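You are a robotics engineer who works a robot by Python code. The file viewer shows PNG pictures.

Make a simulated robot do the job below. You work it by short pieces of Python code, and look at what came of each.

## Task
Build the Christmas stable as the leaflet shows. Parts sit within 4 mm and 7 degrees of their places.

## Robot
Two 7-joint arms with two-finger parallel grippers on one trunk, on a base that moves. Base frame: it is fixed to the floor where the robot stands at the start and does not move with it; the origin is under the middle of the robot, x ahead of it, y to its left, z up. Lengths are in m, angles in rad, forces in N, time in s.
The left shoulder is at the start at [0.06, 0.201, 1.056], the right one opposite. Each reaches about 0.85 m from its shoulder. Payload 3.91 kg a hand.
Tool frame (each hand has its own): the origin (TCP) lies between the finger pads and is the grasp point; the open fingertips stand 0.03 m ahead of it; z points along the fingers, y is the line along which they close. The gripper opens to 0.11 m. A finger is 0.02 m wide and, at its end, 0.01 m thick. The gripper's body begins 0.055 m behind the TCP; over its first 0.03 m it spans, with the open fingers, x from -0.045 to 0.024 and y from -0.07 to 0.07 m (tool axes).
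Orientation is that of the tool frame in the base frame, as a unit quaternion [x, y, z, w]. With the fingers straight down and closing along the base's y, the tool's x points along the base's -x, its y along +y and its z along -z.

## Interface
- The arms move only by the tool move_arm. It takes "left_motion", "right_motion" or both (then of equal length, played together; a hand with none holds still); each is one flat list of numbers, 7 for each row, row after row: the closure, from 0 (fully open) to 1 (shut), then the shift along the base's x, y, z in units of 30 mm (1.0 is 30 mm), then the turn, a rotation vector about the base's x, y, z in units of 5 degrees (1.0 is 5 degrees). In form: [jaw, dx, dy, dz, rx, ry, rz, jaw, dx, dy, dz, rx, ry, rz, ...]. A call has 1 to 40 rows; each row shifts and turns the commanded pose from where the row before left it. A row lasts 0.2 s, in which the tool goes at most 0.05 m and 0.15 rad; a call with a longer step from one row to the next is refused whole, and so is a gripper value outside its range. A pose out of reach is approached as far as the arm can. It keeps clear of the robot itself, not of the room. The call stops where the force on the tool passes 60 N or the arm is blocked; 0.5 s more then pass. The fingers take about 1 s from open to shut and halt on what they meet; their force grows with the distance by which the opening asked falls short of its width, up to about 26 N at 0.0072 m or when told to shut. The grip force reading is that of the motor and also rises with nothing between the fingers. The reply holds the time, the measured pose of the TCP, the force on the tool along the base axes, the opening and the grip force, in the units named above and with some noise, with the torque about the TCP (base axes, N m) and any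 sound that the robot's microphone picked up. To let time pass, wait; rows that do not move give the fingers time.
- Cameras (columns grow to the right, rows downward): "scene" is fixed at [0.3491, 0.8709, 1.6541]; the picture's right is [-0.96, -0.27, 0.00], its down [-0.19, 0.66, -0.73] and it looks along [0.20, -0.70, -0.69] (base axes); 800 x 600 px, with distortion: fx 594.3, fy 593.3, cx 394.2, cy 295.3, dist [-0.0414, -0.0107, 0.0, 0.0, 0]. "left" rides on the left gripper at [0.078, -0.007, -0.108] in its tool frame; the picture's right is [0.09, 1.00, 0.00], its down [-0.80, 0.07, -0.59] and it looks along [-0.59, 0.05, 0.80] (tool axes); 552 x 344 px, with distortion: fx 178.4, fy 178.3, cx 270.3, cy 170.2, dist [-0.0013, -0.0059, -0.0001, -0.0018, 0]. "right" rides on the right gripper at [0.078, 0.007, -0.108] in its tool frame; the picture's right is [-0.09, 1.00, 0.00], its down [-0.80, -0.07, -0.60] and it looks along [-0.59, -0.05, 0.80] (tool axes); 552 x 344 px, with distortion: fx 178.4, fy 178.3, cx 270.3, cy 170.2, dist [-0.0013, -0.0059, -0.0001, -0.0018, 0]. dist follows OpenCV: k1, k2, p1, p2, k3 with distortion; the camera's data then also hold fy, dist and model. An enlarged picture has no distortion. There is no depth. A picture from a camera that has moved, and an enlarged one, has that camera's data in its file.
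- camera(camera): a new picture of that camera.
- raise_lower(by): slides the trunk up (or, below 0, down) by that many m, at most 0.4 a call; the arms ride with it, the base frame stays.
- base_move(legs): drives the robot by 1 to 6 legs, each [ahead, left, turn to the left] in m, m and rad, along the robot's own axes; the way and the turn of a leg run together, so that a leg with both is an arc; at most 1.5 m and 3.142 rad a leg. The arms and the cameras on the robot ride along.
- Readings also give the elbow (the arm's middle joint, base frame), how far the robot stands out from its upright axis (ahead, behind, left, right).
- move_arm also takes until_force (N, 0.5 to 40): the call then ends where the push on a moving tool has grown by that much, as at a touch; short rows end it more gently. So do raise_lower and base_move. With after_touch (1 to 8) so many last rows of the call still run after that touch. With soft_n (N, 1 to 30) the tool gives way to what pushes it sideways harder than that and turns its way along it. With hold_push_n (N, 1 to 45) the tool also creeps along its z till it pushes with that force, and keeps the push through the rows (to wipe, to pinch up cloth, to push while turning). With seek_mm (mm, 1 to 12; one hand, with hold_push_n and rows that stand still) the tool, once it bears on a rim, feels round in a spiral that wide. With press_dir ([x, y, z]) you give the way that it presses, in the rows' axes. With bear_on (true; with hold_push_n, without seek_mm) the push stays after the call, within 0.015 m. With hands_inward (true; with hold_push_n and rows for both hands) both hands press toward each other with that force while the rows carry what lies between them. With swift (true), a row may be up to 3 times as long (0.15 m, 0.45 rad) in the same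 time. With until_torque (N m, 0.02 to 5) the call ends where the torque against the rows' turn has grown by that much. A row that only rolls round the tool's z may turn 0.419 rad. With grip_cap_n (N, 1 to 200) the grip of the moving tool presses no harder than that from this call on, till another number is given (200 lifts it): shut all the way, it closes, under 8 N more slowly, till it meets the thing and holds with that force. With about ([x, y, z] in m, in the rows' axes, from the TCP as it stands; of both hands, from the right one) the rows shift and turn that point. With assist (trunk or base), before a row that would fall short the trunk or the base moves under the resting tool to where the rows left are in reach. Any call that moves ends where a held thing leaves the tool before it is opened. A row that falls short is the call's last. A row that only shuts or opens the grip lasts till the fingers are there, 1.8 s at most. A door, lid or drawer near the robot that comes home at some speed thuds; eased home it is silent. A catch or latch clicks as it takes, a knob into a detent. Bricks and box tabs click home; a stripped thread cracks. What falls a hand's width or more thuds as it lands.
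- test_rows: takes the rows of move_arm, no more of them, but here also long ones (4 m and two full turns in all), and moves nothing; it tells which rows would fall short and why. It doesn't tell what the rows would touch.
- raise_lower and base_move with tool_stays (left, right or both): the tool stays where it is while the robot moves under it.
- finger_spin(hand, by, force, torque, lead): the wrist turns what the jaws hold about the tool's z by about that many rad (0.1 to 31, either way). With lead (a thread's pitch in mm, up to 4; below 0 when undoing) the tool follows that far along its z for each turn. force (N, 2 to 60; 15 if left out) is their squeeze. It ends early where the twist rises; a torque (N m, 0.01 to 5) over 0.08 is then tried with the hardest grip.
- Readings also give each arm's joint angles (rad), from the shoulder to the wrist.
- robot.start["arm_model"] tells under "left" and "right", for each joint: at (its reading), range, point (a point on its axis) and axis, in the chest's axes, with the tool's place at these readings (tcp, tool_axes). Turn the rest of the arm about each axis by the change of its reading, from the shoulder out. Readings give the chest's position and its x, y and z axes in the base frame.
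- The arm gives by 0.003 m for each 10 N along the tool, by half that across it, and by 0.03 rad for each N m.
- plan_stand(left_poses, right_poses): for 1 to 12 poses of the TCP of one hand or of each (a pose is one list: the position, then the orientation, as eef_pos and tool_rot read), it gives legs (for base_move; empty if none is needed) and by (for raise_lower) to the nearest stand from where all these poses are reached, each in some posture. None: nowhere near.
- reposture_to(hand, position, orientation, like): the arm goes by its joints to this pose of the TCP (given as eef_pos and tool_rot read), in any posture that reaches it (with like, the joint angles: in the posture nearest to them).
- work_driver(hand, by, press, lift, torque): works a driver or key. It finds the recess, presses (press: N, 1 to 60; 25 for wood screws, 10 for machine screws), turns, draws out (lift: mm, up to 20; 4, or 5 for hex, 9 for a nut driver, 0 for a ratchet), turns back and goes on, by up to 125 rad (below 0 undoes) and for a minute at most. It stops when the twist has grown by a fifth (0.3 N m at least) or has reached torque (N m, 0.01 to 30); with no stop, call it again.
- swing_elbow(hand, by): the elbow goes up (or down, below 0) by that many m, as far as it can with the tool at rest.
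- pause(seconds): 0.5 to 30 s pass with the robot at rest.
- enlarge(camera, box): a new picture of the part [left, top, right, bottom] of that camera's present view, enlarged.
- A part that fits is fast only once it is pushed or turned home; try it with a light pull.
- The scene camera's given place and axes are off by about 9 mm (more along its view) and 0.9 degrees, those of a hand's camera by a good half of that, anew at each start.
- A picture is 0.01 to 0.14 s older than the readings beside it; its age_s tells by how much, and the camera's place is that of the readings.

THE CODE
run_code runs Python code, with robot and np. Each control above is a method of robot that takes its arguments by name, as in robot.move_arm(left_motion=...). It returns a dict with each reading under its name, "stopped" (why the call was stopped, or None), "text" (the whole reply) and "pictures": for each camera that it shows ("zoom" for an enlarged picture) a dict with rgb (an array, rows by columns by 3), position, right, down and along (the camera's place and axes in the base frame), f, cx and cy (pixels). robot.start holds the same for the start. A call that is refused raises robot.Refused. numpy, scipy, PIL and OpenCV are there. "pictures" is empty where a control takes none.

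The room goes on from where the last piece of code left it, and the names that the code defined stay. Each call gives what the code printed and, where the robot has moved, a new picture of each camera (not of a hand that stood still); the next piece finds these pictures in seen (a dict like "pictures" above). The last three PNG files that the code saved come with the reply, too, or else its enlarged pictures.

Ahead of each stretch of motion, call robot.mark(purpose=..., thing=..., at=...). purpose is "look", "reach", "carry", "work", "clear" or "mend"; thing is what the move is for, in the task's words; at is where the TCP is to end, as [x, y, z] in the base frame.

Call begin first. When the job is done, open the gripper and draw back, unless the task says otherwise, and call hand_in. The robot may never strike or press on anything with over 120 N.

Request:
begin()

```text
The code runs in /workdir/runs/start0.
time: 0.0
left_eef_pos: [0.3909, 0.2694, 1.1645]
left_tool_rot: [0.0, 1.0, 0.0, -0.001]
left_wrist_force: [0.2, 0.1, 0.1]
left_wrist_torque: [0.06, 0.01, 0.01]
left_gripper_width: 0.1101
left_grip_force: 0.1
left_joint angles: [-0.12, 0.061, 0.014, 1.567, -0.347, 1.562, 0.147]
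left_elbow: [0.0789, 0.3177, 1.3746]
right_eef_pos: [0.3666, -0.0897, 1.1815]
right_tool_rot: [0.0, 1.0, 0.0, -0.001]
right_wrist_force: [0.3, 0.5, 0.0]
right_wrist_torque: [0.01, -0.02, -0.02]
right_gripper_width: 0.1099
right_grip_force: 0.1
right_joint angles: [-0.464, 0.206, 0.188, 1.553, -0.314, 1.602, 0.679]
right_elbow: [0.1214, -0.2884, 1.3795]
trunk travel left (down, up): [-0.5, 0.09]
robot x, y, heading: [-0.0009, -0.0013, 0.001]
stands out: [0.436, 0.287, 0.381, 0.361]
chest position: [0.0014, 0.0011, 1.0557]
chest axes: [[1.0, 0.0, -0.0013], [0.0, 1.0, -0.0003], [0.0013, 0.0003, 1.0]]
at 0 s; pictures: scene, right, left
```

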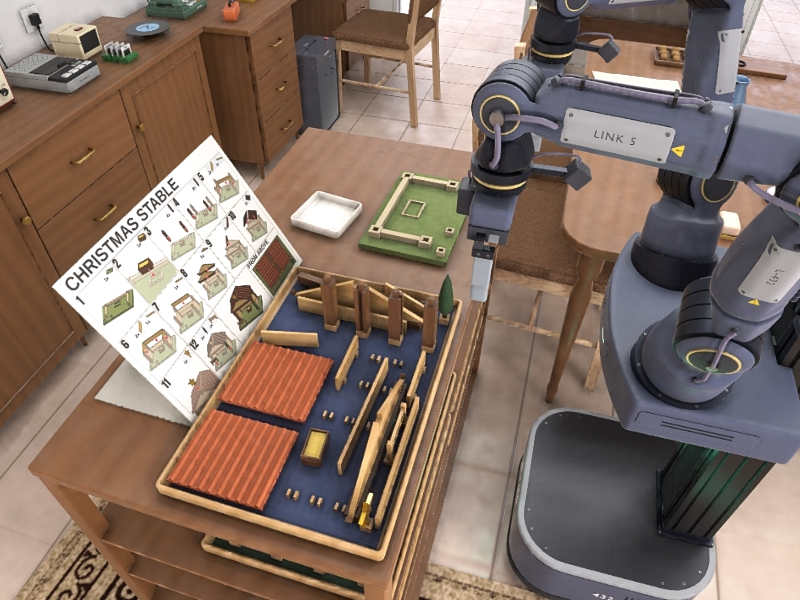

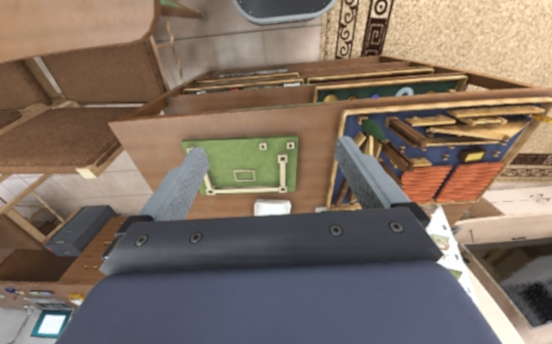

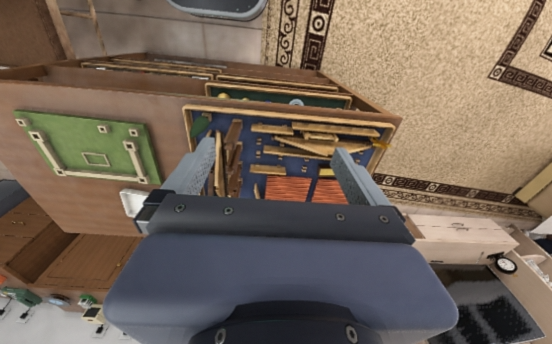

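```python
from PIL import Image
import cv2
r=robot.enlarge(camera="scene", box=[40,120,320,430])
z=r['pictures']['zoom']
print({k:(v if k!='rgb' else v.shape) for k,v in z.items()})
print(robot.start.keys())
print({k:(v if k!='rgb' else v.shape) for k,v in robot.start['pictures']['scene'].items()})
```

```text
{'position': array([0.3491, 0.8709, 1.6541]), 'right': array([-0.9615, -0.2749,  0.    ]), 'down': array([-0.1884,  0.659 , -0.7282]), 'along': array([ 0.2002, -0.7001, -0.6854]), 'f': 1127.6, 'cx': 806.8, 'cy': 340.4, 'age_s': 0.081, 'rgb': (602, 800, 3)}
dict_keys(['stopped', 'text', 'time', 'left_eef_pos', 'left_tool_rot', 'left_wrist_force', 'left_wrist_torque', 'left_gripper_width', 'left_grip_force', 'left_joint angles', 'left_elbow', 'right_eef_pos', 'right_tool_rot', 'right_wrist_force', 'right_wrist_torque', 'right_gripper_width', 'right_grip_force', 'right_joint angles', 'right_elbow', 'trunk travel left (down, up)', 'robot x, y, heading', 'stands out', 'chest position', 'chest axes', 'pictures', 'arm_model'])
{'position': array([0.3491, 0.8709, 1.6541]), 'right': array([-0.9615, -0.2749,  0.    ]), 'down': array([-0.1884,  0.659 , -0.7282]), 'along': array([ 0.2002, -0.7001, -0.6854]), 'f': 594.3, 'cx': 394.2, 'cy': 295.3, 'fy': 593.3, 'dist': array([-0.0414, -0.0107,  0.    ,  0.    ,  0.    ]), 'model': 'radial', 'age_s': 0.081, 'rgb': (600, 800, 3)}
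at 0 s; pictures: 002_zoom.png
```

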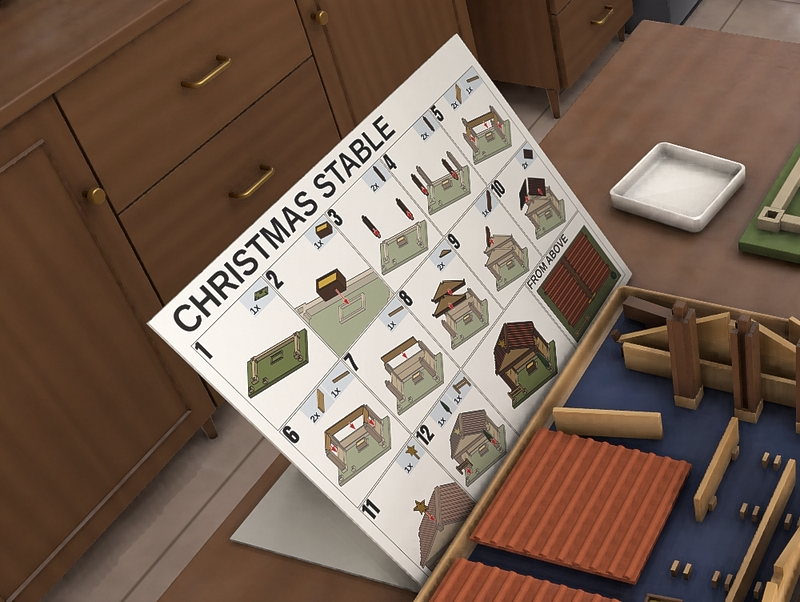

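```python
import os, json
S0=robot.start['pictures']['scene']
def cam_of(p):
    return p
def ray(p,u,v):
    f=p['f']; fy=p.get('fy',f)
    x=(np.asarray(u,float)-p['cx'])/f; y=(np.asarray(v,float)-p['cy'])/fy
    if 'dist' in p and p['dist'] is not None:
        K=np.array([[f,0,p['cx']],[0,fy,p['cy']],[0,0,1]])
        pts=np.stack([np.atleast_1d(u),np.atleast_1d(v)],-1).astype(float).reshape(-1,1,2)
        un=cv2.undistortPointsIter(pts,K,np.array(p['dist'],float),None,None,(cv2.TERM_CRITERIA_COUNT|cv2.TERM_CRITERIA_EPS,50,1e-10)).reshape(-1,2)
        x,y=un[:,0],un[:,1]
        if np.ndim(u)==0: x,y=x[0],y[0]
    d=np.multiply.outer(x,p['right'])+np.multiply.outer(y,p['down'])+p['along']
    return d/np.linalg.norm(d,axis=-1,keepdims=True)
def proj(p,X):
    X=np.asarray(X,float)
    d=X-p['position']
    z=d@p['along']; x=d@p['right']/z; y=d@p['down']/z
    if 'dist' in p and p['dist'] is not None:
        k1,k2,p1,p2,k3=p['dist']
        r2=x*x+y*y; s=1+k1*r2+k2*r2*r2+k3*r2**3
        x,y=x*s+2*p1*x*y+p2*(r2+2*x*x), y*s+p1*(r2+2*y*y)+2*p2*x*y
    return np.stack([p['f']*x+p['cx'],p.get('fy',p['f'])*y+p['cy']],-1)
def onz(p,u,v,z):
    d=ray(p,u,v); t=(z-p['position'][2])/d[...,2]
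    return p['position']+d*np.asarray(t)[...,None]
def zoom(cam,box):
    return robot.enlarge(camera=cam,box=[float(b) for b in box])['pictures']['zoom']
tiles=[]
for (l,t) in [(45,230),(130,125),(130,210),(170,160),(195,220),(110,320),(170,290),(80,170),(75,270)]:
    z=zoom('scene',[l,t,l+133,t+100]); tiles.append(z); print(z['f'],z['rgb'].shape)
```

```text
3452.8 (602, 800, 3)
3493.8 (602, 800, 3)
3513.6 (602, 800, 3)
3526.9 (602, 800, 3)
3547.0 (602, 800, 3)
3491.7 (602, 800, 3)
3531.4 (602, 800, 3)
3467.8 (602, 800, 3)
3476.5 (602, 800, 3)
at 0 s; pictures: 009_zoom.png, 010_zoom.png, 011_zoom.png
```

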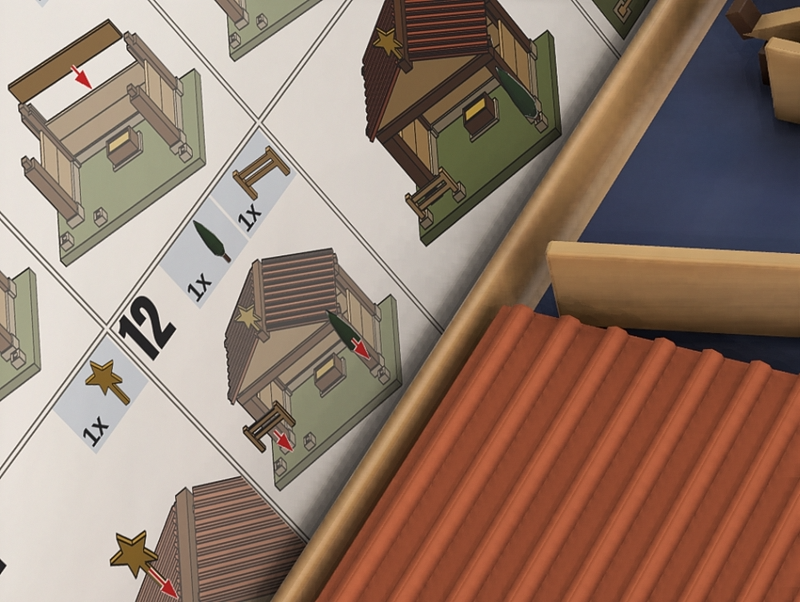

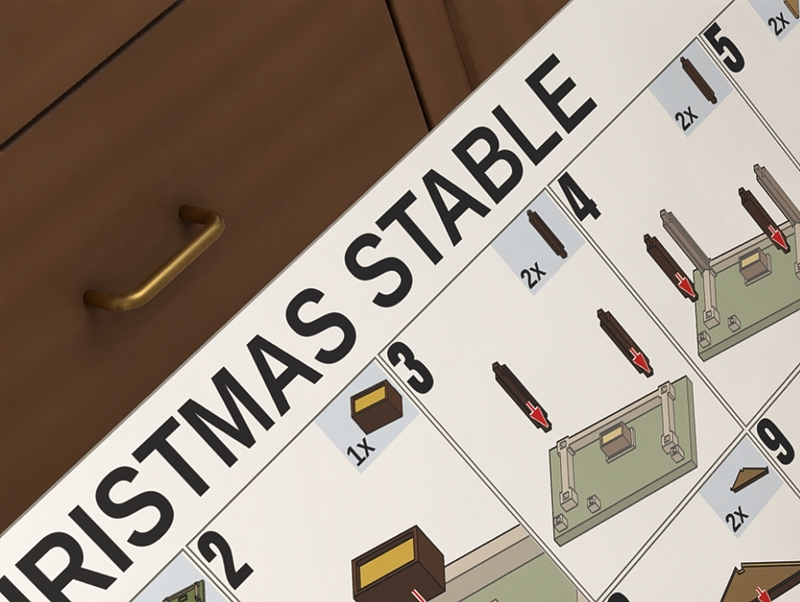

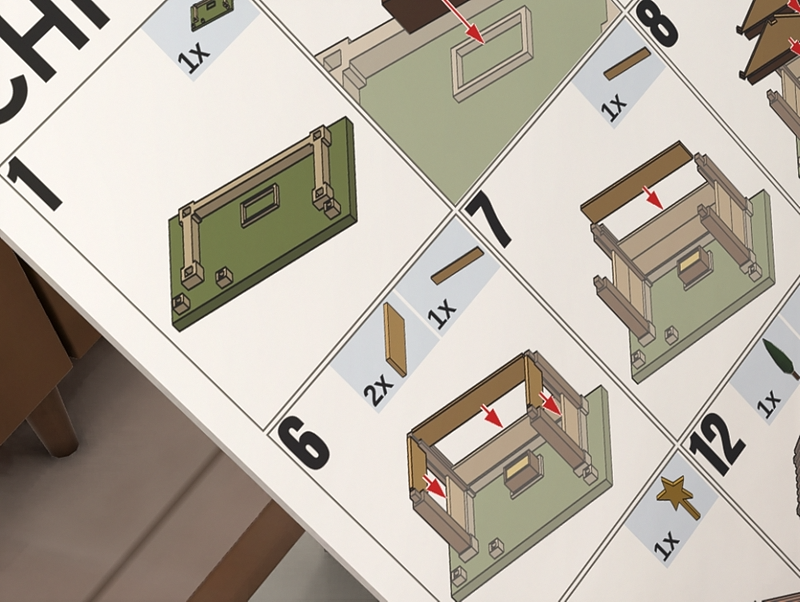

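```python
Z0=r['pictures']['zoom']
def normc(p,u,v):
    return np.array([(u-p['cx'])/p['f'],(v-p['cy'])/p['f']])
cs=np.array([normc(Z0,148,322),normc(Z0,456,34),normc(Z0,632,278),normc(Z0,432,598)],np.float32)
def mosaic(tiles,nx,ny):
    out=np.zeros(nx.shape+(3,),np.float32); w=np.zeros(nx.shape,np.float32)
    for t in tiles:
        u=(nx*t['f']+t['cx']).astype(np.float32); v=(ny*t['f']+t['cy']).astype(np.float32)
        h,wd=t['rgb'].shape[:2]
        im=cv2.remap(t['rgb'],u,v,cv2.INTER_CUBIC).astype(np.float32)
        ww=np.clip(np.minimum(np.minimum(u-1,wd-2-u),np.minimum(v-1,h-2-v)),0,None)**2*(t['f']/3000)**6
        out+=im*ww[...,None]; w+=ww
    return (out/np.maximum(w,1e-9)[...,None]).clip(0,255).astype(np.uint8)
W,H=2400,1700
Hm=cv2.getPerspectiveTransform(np.array([[0,0],[W,0],[W,H],[0,H]],np.float32),cs)
gx,gy=np.meshgrid(np.arange(W),np.arange(H))
P=np.stack([gx,gy,np.ones_like(gx)],-1)@Hm.T
nx,ny=P[...,0]/P[...,2],P[...,1]/P[...,2]
tiles.append(zoom('scene',[130,350,263,450]))
L=mosaic(tiles+[Z0],nx,ny)
Image.fromarray(L).save('leaf.png')
Image.fromarray(L[150:1250,:1250]).save('leafA.png')
Image.fromarray(L[150:1250,1150:]).save('leafB.png')
```

```text
at 0 s; pictures: leafA.png, leafB.png
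```

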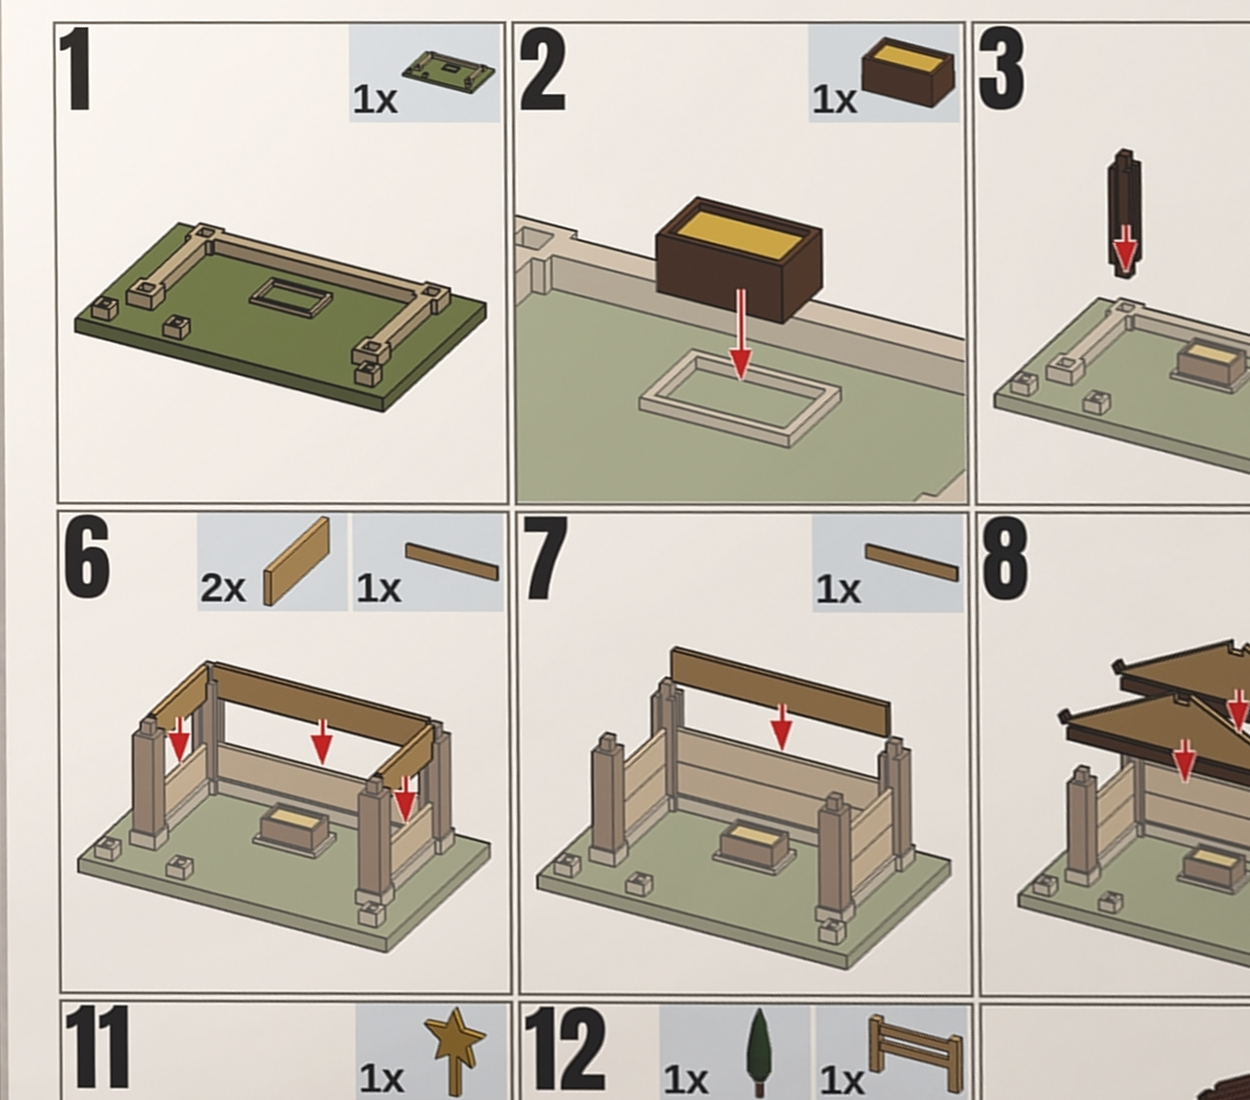

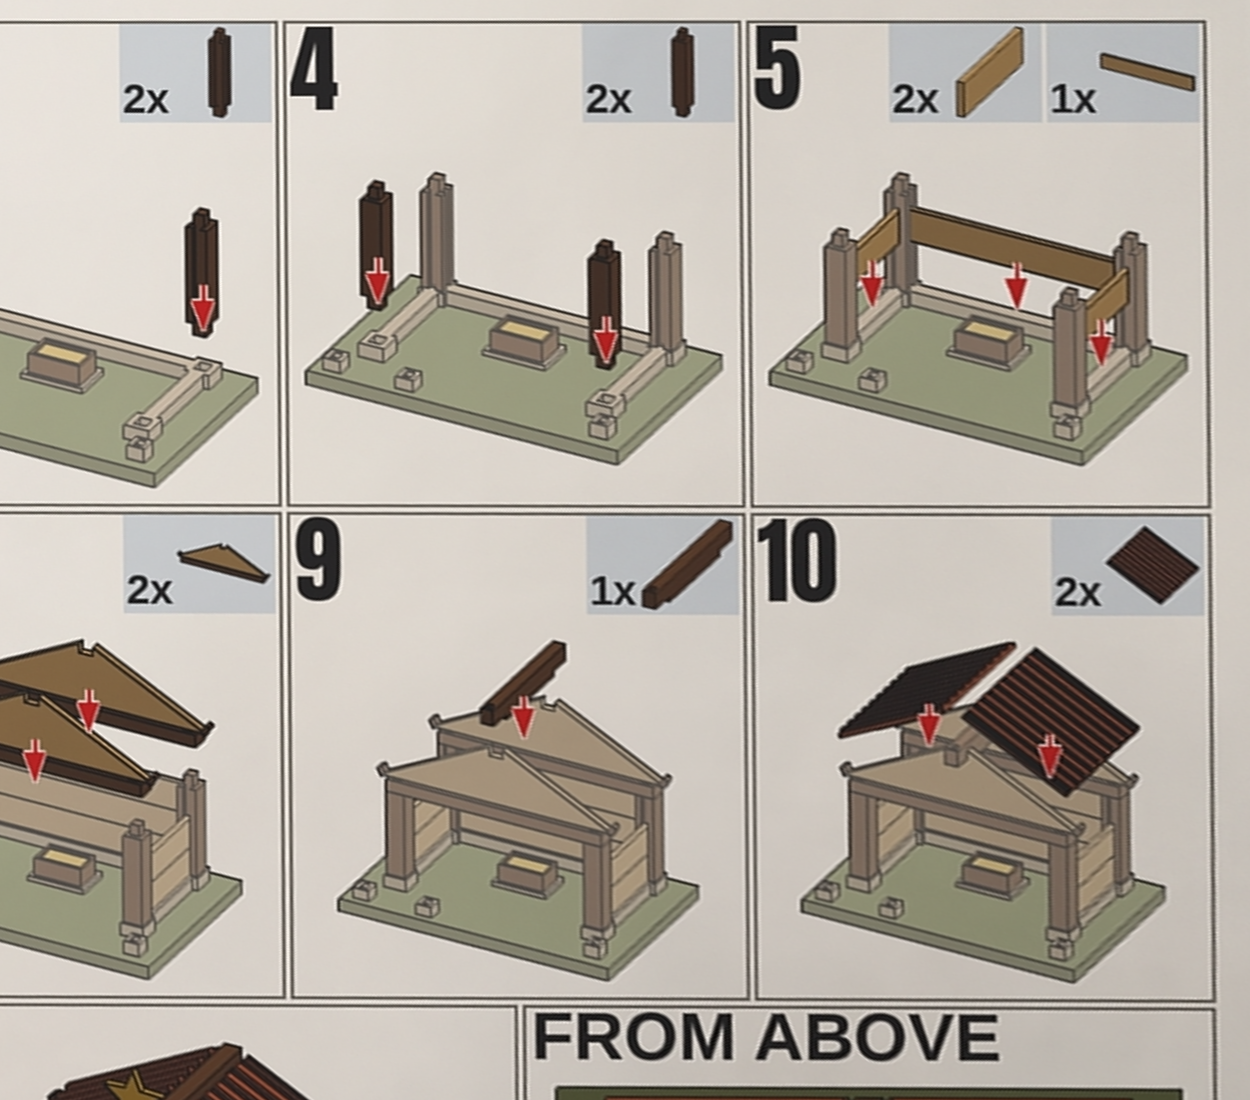

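```python
Image.fromarray(L[1130:,:1250]).save('leafC.png')
Image.fromarray(L[1130:,1150:]).save('leafD.png')
```

```text
at 0 s; pictures: leafC.png, leafD.png
```

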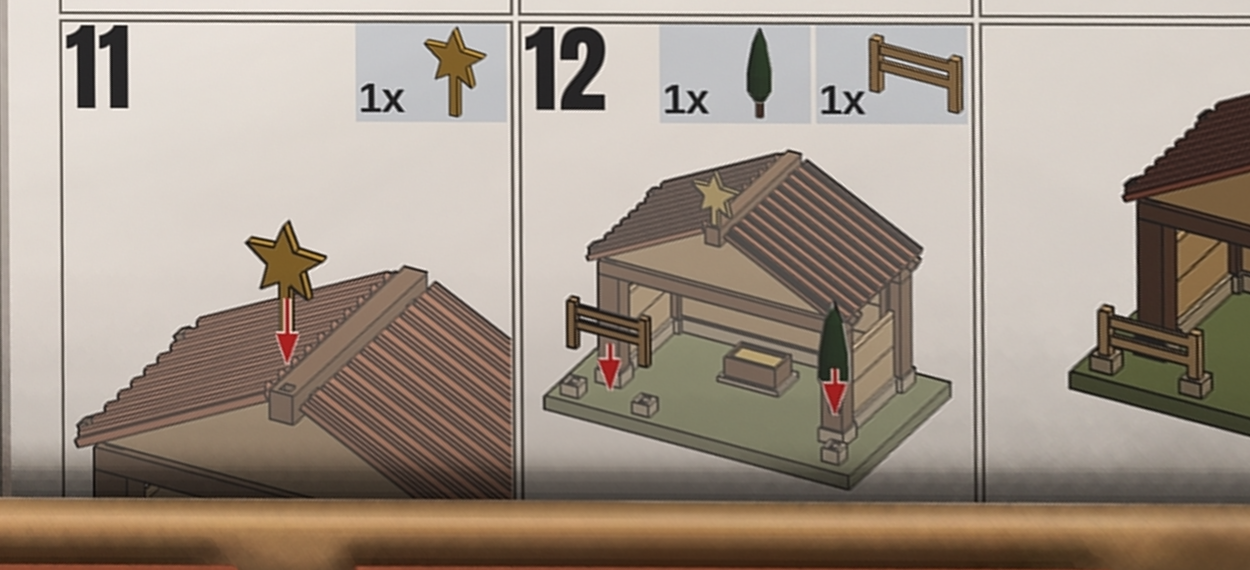

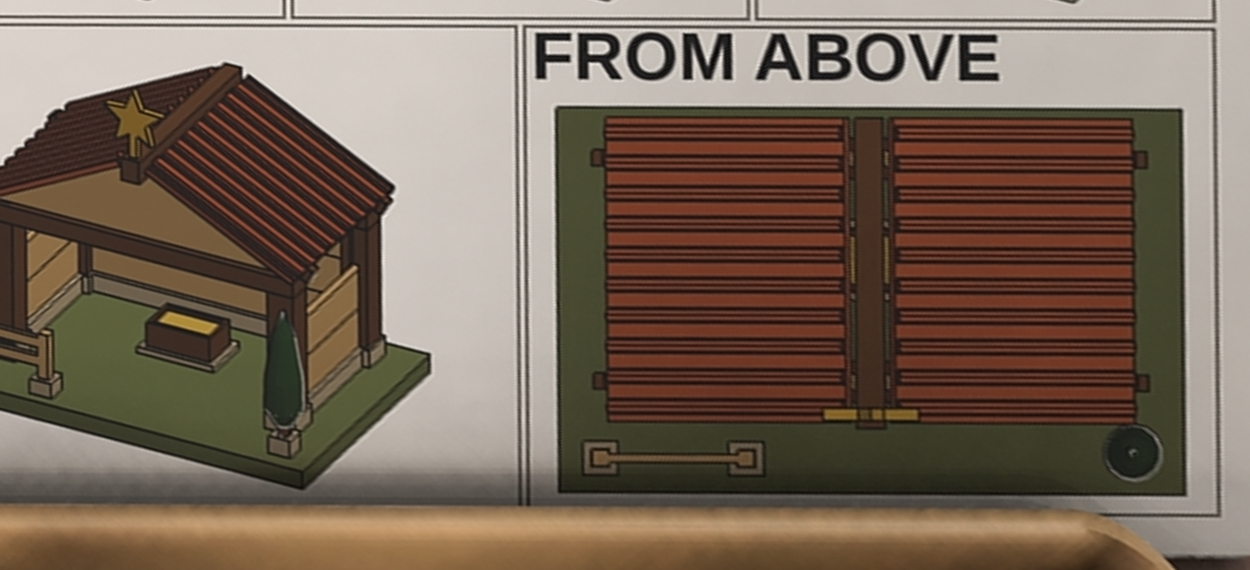

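```python
zA=zoom('scene',[250,250,490,430])
zB=zoom('scene',[230,370,470,570])
zC=zoom('scene',[345,160,485,275])
```

```text
at 0 s; pictures: 013_zoom.png, 014_zoom.png, 015_zoom.png
```

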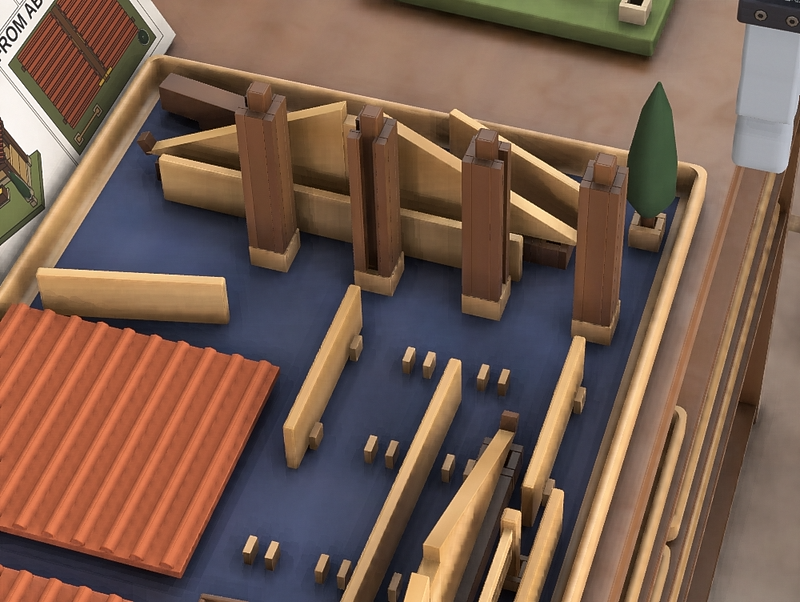

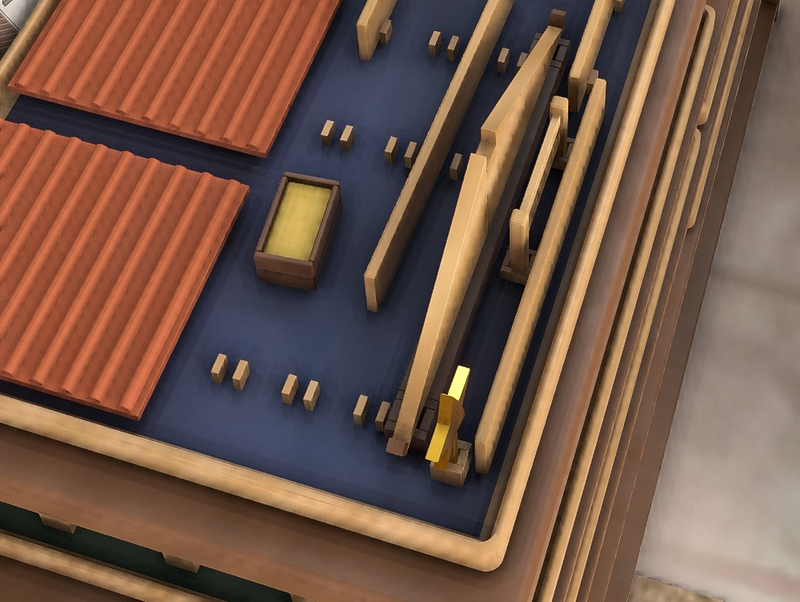

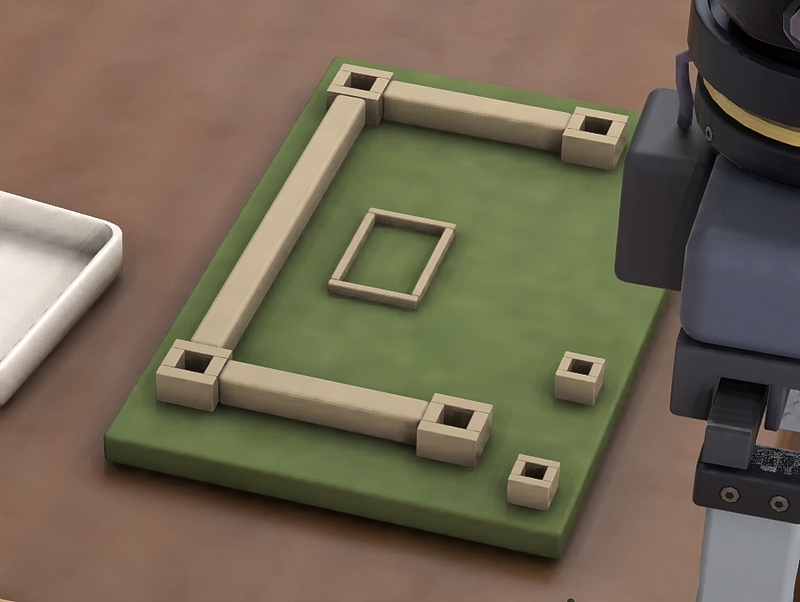

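```python
zD=zoom('scene',[285,258,385,343])
zE=zoom('scene',[365,270,465,360])
zF=zoom('scene',[330,335,440,425])
```

```text
at 0 s; pictures: 016_zoom.png, 017_zoom.png, 018_zoom.png
```

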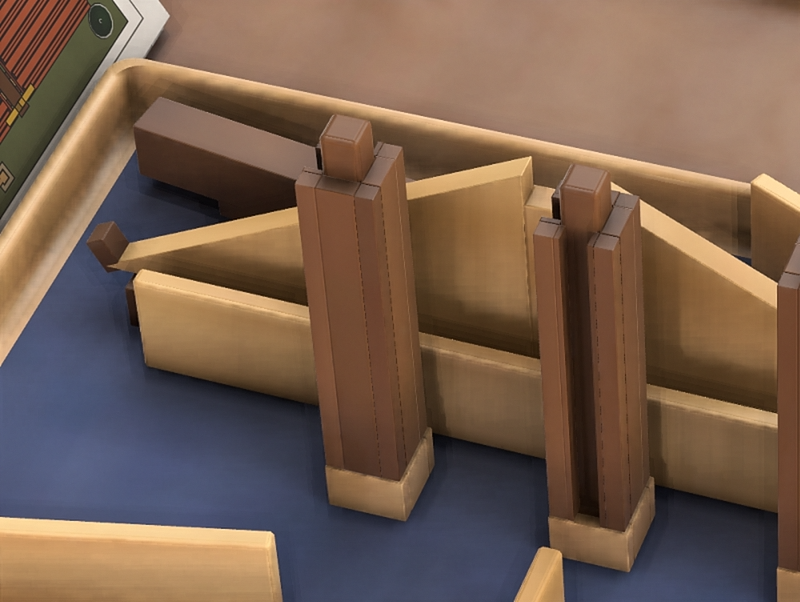

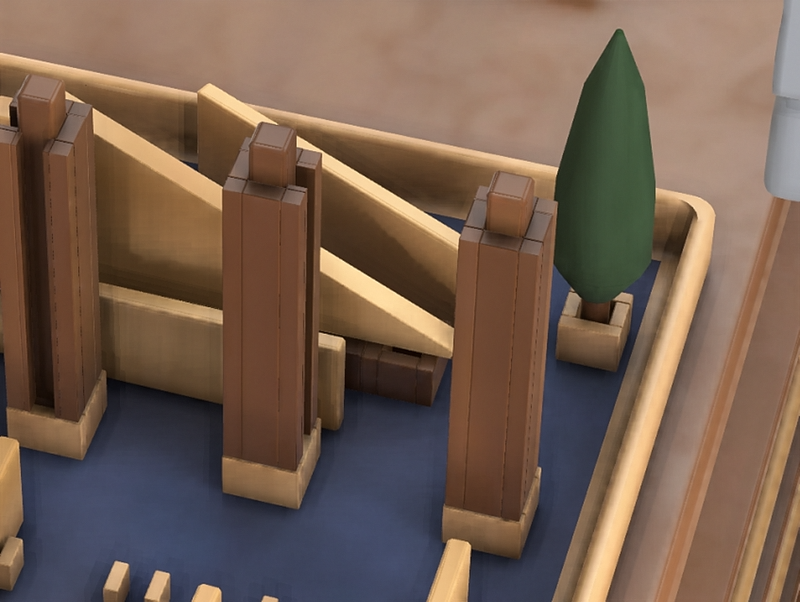

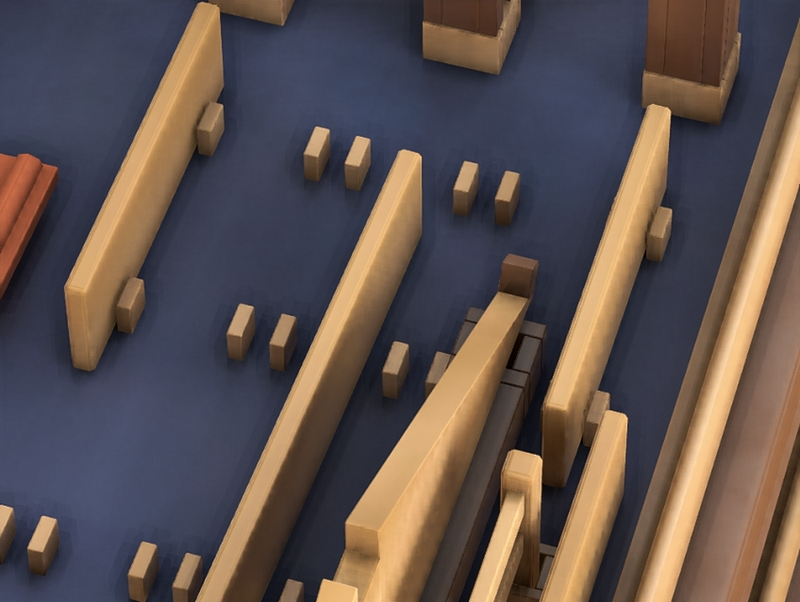

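```python
zG=zoom('scene',[330,385,440,475])
zH=zoom('scene',[310,460,420,550])
zl=zoom('left',[170,90,410,230])
```

```text
at 0 s; pictures: 019_zoom.png, 020_zoom.png, 021_zoom.png
```

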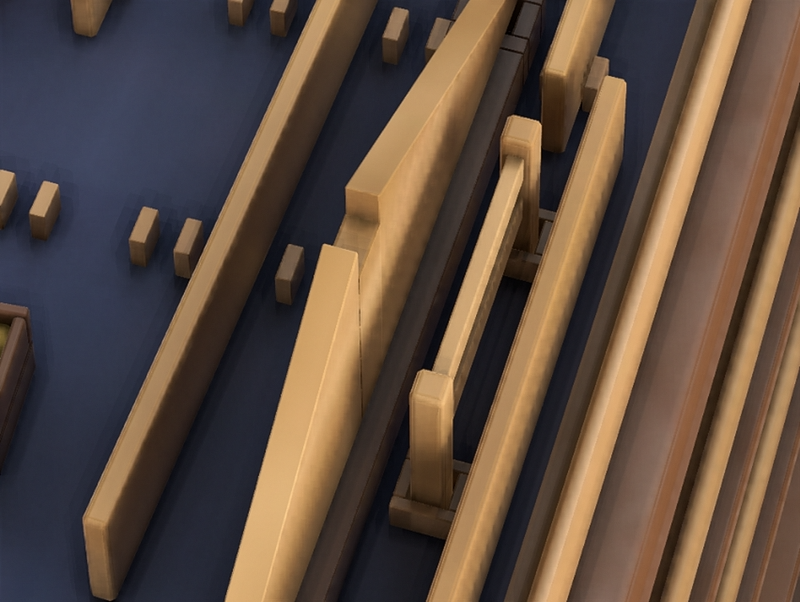

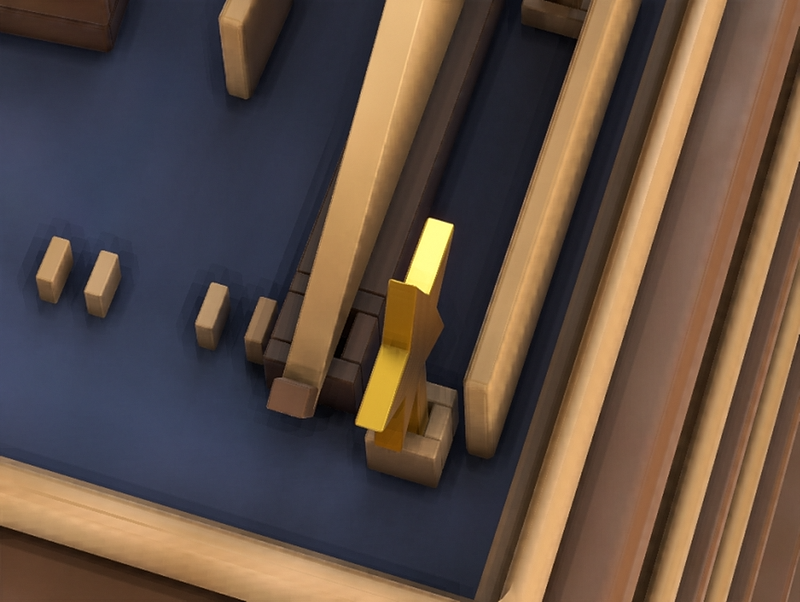

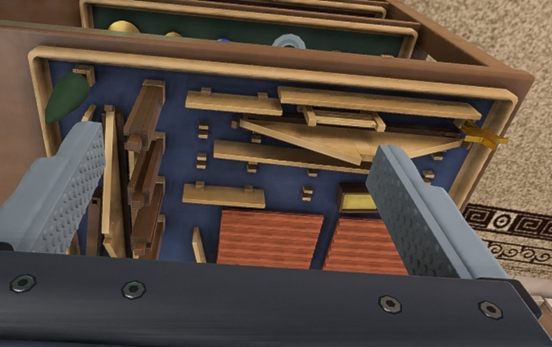

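```python
zr=zoom('right',[175,120,315,220])
zr2=zoom('right',[320,90,552,220])
zl2=zoom('left',[5,95,175,205])
```

```text
at 0 s; pictures: 022_zoom.png, 023_zoom.png, 024_zoom.png
```

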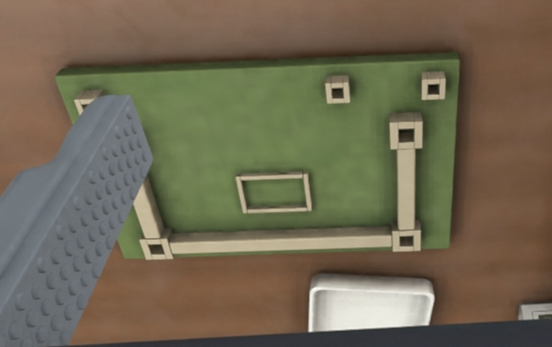

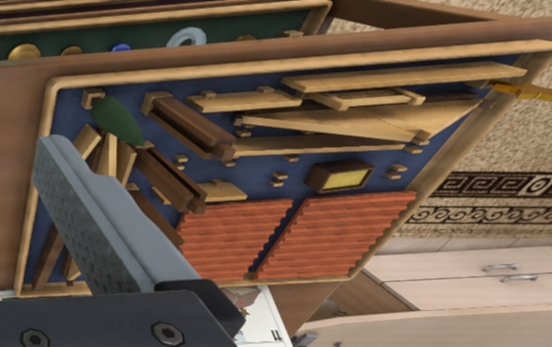

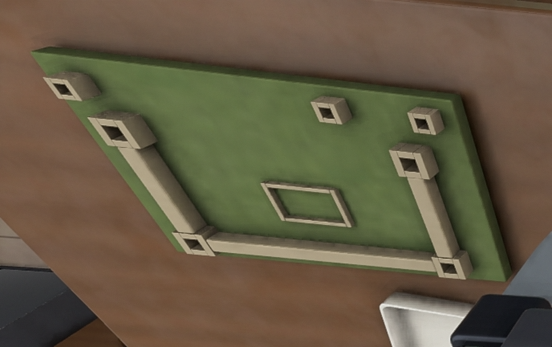

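```python
np.set_printoptions(precision=4,suppress=True,linewidth=160)
def tri(obs):
    A=np.zeros((3,3)); b=np.zeros(3)
    for p,u,v in obs:
        d=ray(p,u,v); M=np.eye(3)-np.outer(d,d); A+=M; b+=M@p['position']
    X=np.linalg.solve(A,b)
    res=[np.linalg.norm(np.cross(X-p['position'],ray(p,u,v)))*1000 for p,u,v in obs]
    return X,np.round(res,1)
pts={'BR':[(zC,360,79),(zr,156,248),(zl2,193,243)],
'BL':[(zC,195,359),(zr,406,240),(zl2,451,268)],
'FL':[(zC,456,414),(zr,406,134),(zl2,410,164)],
'FR':[(zC,596,124),(zl2,113,132)],
'f1':[(zC,534,470),(zr,433,88),(zl2,424,123)],
'f2':[(zC,580,365),(zr,337,92),(zl2,326,112)]}
for k,o in pts.items(): print(k,*tri(o))
print(json.dumps(robot.start['arm_model'],default=lambda a:np.round(a,4).tolist()))
print(zr['position'],zr['f'],zl['f'],zl2['f'])
print(robot.start['text'])
```

```text
BR [ 0.6534 -0.2969  0.8924] [12.5  4.9 12.2]
BL [ 0.6609 -0.0738  0.895 ] [11.7  5.5 12.2]
FL [ 0.5513 -0.069   0.8951] [10.8  5.5 11.3]
FR [ 0.533  -0.2481  0.9223] [10.1 10.1]
f1 [ 0.5148 -0.0471  0.8924] [10.4  5.7 11.4]
f2 [ 0.5121 -0.1182  0.892 ] [10.6  5.3 11.4]
{"left": {"at": [-0.12008, 0.06039, 0.01466, 1.56765, -0.34767, 1.56277, 0.14608], "range": [[-2.25147, 2.25147], [-1.46608, 2.05949], [-2.56563, 2.56563], [0.03491, 2.6529], [-2.86234, 2.86234], [-2.00713, 2.00713], [-3.00197, 3.00197]], "point": [[0.0589, 0.1459, -0.1508], [0.0587, 0.201, 0.0004], [0.0646, 0.235, 0.0957], [0.0785, 0.3143, 0.3182], [0.1773, 0.2998, 0.3175], [0.3872, 0.2689, 0.3161], [0.3873, 0.2689, 0.2461]], "axis": [[-0.0012, 0.3426, 0.9395], [0.1202, 0.9327, -0.34], [-0.0587, -0.3352, -0.9403], [0.1347, 0.9307, -0.3401], [-0.9893, 0.1456, 0.0066], [0.1456, 0.9893, 0.0006], [-0.0015, -0.0004, 1.0]], "slides": [false, false, false, false, false, false, false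], "tcp": [0.3875, 0.269, 0.1111], "tool_axes": [[-1.0, 0.0, -0.0015], [0.0, 1.0, 0.0004], [0.0015, 0.0004, -1.0]]}, "right": {"at": [-0.46478, 0.20665, 0.18867, 1.55404, -0.31433, 1.60239, 0.67823], "range": [[-2.25147, 2.25147], [-1.46608, 2.05949], [-2.56563, 2.56563], [0.03491, 2.6529], [-2.86234, 2.86234], [-2.00713, 2.00713], [-3.00197, 3.00197]], "point": [[0.0589, -0.1465, -0.1509], [0.0587, -0.2018, 0.0002], [0.0771, -0.2271, 0.0967], [0.1203, -0.2861, 0.3217], [0.198, -0.2235, 0.325], [0.3631, -0.0905, 0.332], [0.3632, -0.0904, 0.262]], "axis": [[0.0012, 0.3432, -0.9393], [-0.4486, 0.8396, 0.3062], [0.1822, -0.2495, 0.9511], [-0.6047, 0.7343, 0.3085], [0.7783, 0.6271, 0.033], [-0.6274, 0.7787, -0.0006], [0.0015, 0.0005, -1.0]], "slides": [false, false, false, false, false, false, false], "tcp": [0.3634, -0.0904, 0.127], "tool_axes": [[-1.0, 0.0001, -0.0015], [0.0001, 1.0, 0.0005], [0.0015, 0.0005, -1.0]]}}
[ 0.289  -0.082   1.2914] 616.9 408.3 542.4
time: 0.0
left_eef_pos: [0.3909, 0.2694, 1.1645]
left_tool_rot: [0.0, 1.0, 0.0, -0.001]
left_wrist_force: [0.2, 0.1, 0.1]
left_wrist_torque: [0.06, 0.01, 0.01]
left_gripper_width: 0.1101
left_grip_force: 0.1
left_joint angles: [-0.12, 0.061, 0.014, 1.567, -0.347, 1.562, 0.147]
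left_elbow: [0.0789, 0.3177, 1.3746]
right_eef_pos: [0.3666, -0.0897, 1.1815]
right_tool_rot: [0.0, 1.0, 0.0, -0.001]
right_wrist_force: [0.3, 0.5, 0.0]
right_wrist_torque: [0.01, -0.02, -0.02]
right_gripper_width: 0.1099
right_grip_force: 0.1
right_joint angles: [-0.464, 0.206, 0.188, 1.553, -0.314, 1.602, 0.679]
right_elbow: [0.1214, -0.2884, 1.3795]
trunk travel left (down, up): [-0.5, 0.09]
robot x, y, heading: [-0.0009, -0.0013, 0.001]
stands out: [0.436, 0.287, 0.381, 0.361]
chest position: [0.0014, 0.0011, 1.0557]
chest axes: [[1.0, 0.0, -0.0013], [0.0, 1.0, -0.0003], [0.0013, 0.0003, 1.0]]
at 0 s; pictures: none, as the robot has not moved
```

```python
zf1=zoom('left',[150,125,242,200])
zf2=zoom('left',[315,135,407,210])
zg=zoom('scene',[420,190,560,320])
```

```text
at 0 s; pictures: 025_zoom.png, 026_zoom.png, 027_zoom.png
```

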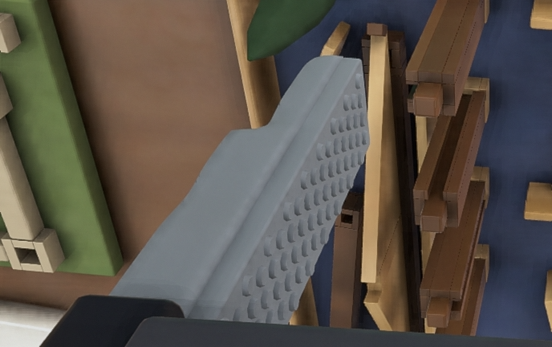

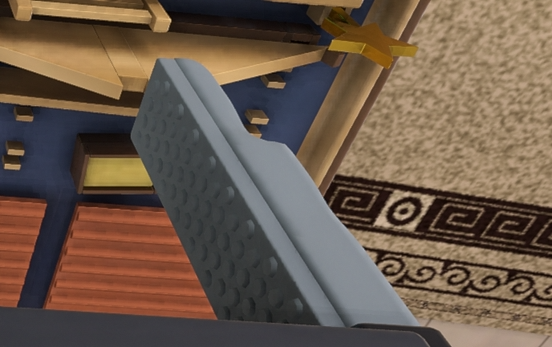

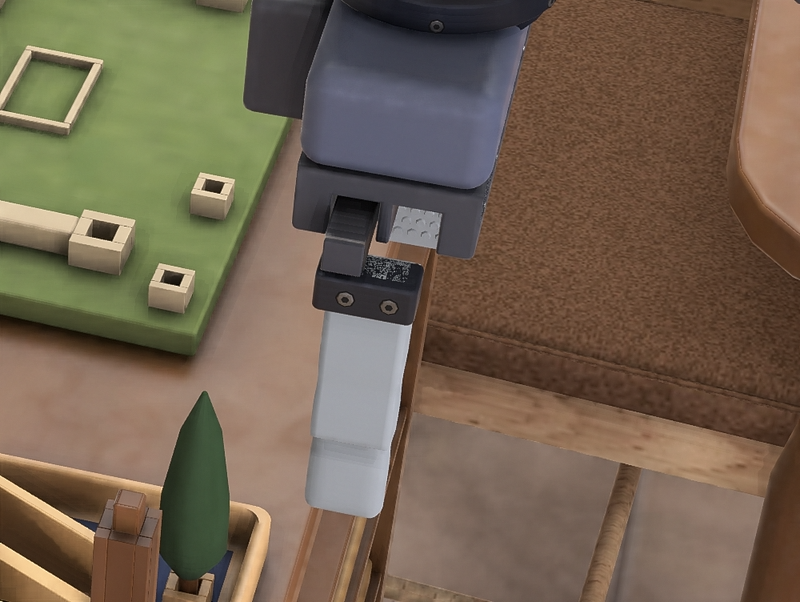

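```python
from scipy.spatial.transform import Rotation as Rot
from scipy.optimize import least_squares
from PIL import ImageDraw, ImageFont
st=robot.start
def pose(r,h='left'):
    return np.array(r[h+'_eef_pos']), Rot.from_quat(r[h+'_tool_rot']).as_matrix()
pL,RL=pose(st)
for z in (zf1,zf2):
    for sy in (-1,1):
        print([np.round(proj(z,pL+RL@np.array([sx*0.01,sy*0.055,0.03])),1) for sx in (1,-1)])
print([np.round(proj(zg,pL+RL@np.array([sx*0.01,0.065,0.03])),1) for sx in (1,-1)])
print(RL.T@(zf1['position']-pL), RL.T@zf1['right'],RL.T@zf1['down'],RL.T@zf1['along'])
print(zf1['position'],zl['position'],zl2['position'],st['pictures']['left']['position'])
print(zf1['along'],zl['along'],zl2['along'],st['pictures']['left']['along'])
print(repr(st['left_eef_pos']),repr(st['left_tool_rot']), repr(zf1['position'].tolist()))
rr=robot.camera(camera='left'); print(rr['text']); print(rr.keys())
print(os.listdir('.'))
```

```text
[array([317.,  29.]), array([330.2, 124.3])]
[array([912.4,  77.4]), array([882.7, 166. ])]
[array([-442.1,  -15.8]), array([-429. ,   78.8])]
[array([148.6,  32.2]), array([119.1, 120.1])]
[array([390.7, 557. ]), array([317.5, 542.9])]
[ 0.0772 -0.0061 -0.1089] [0.088  0.9961 0.0008] [-0.8001  0.0712 -0.5956] [-0.5935  0.0518  0.8032]
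[0.3139 0.2633 1.2736] [0.3139 0.2633 1.2736] [0.3139 0.2633 1.2736] [0.3139 0.2633 1.2736]
[ 0.5919  0.0518 -0.8044] [ 0.5919  0.0518 -0.8044] [ 0.5919  0.0518 -0.8044] [ 0.5919  0.0518 -0.8044]
[0.3909, 0.2694, 1.1645] [0.0, 1.0, 0.0, -0.001] [0.3139, 0.2633, 1.2736]
taken
dict_keys(['stopped', 'text', 'taken', 'pictures'])
['now.json', '.link', 'leafD.png', 'leaf.png', '.new', '.mark', '.shown', 'leafB.png', 'printed.txt', 'leafC.png', 'pics', 'leafA.png']
at 0 s; pictures: none, as the robot has not moved
```

```python
la=zoom('left',[175,95,285,165])
lb=zoom('left',[275,105,405,185])
lc=zoom('left',[205,150,335,215])
```

```text
at 0 s; pictures: 029_zoom.png, 030_zoom.png, 031_zoom.png
```

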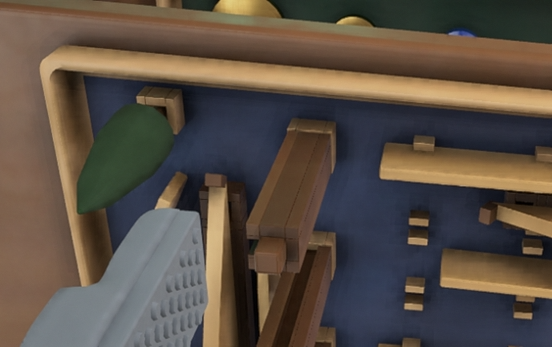

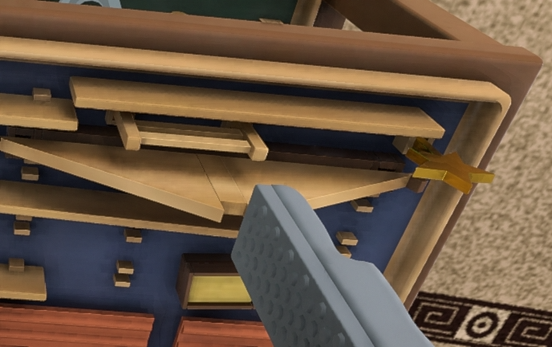

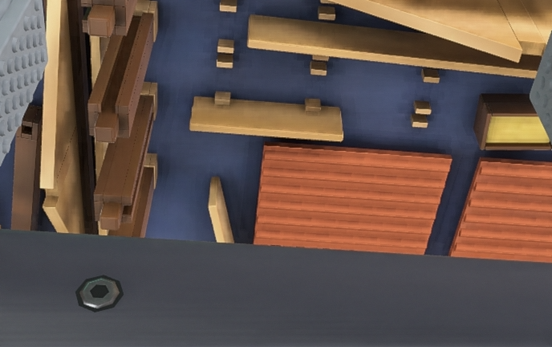

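```python
ra=zoom('right',[330,105,440,195])
sR1=zoom('scene',[210,330,343,430])
sR2=zoom('scene',[160,400,310,520])
```

```text
at 0 s; pictures: 032_zoom.png, 033_zoom.png, 034_zoom.png
```

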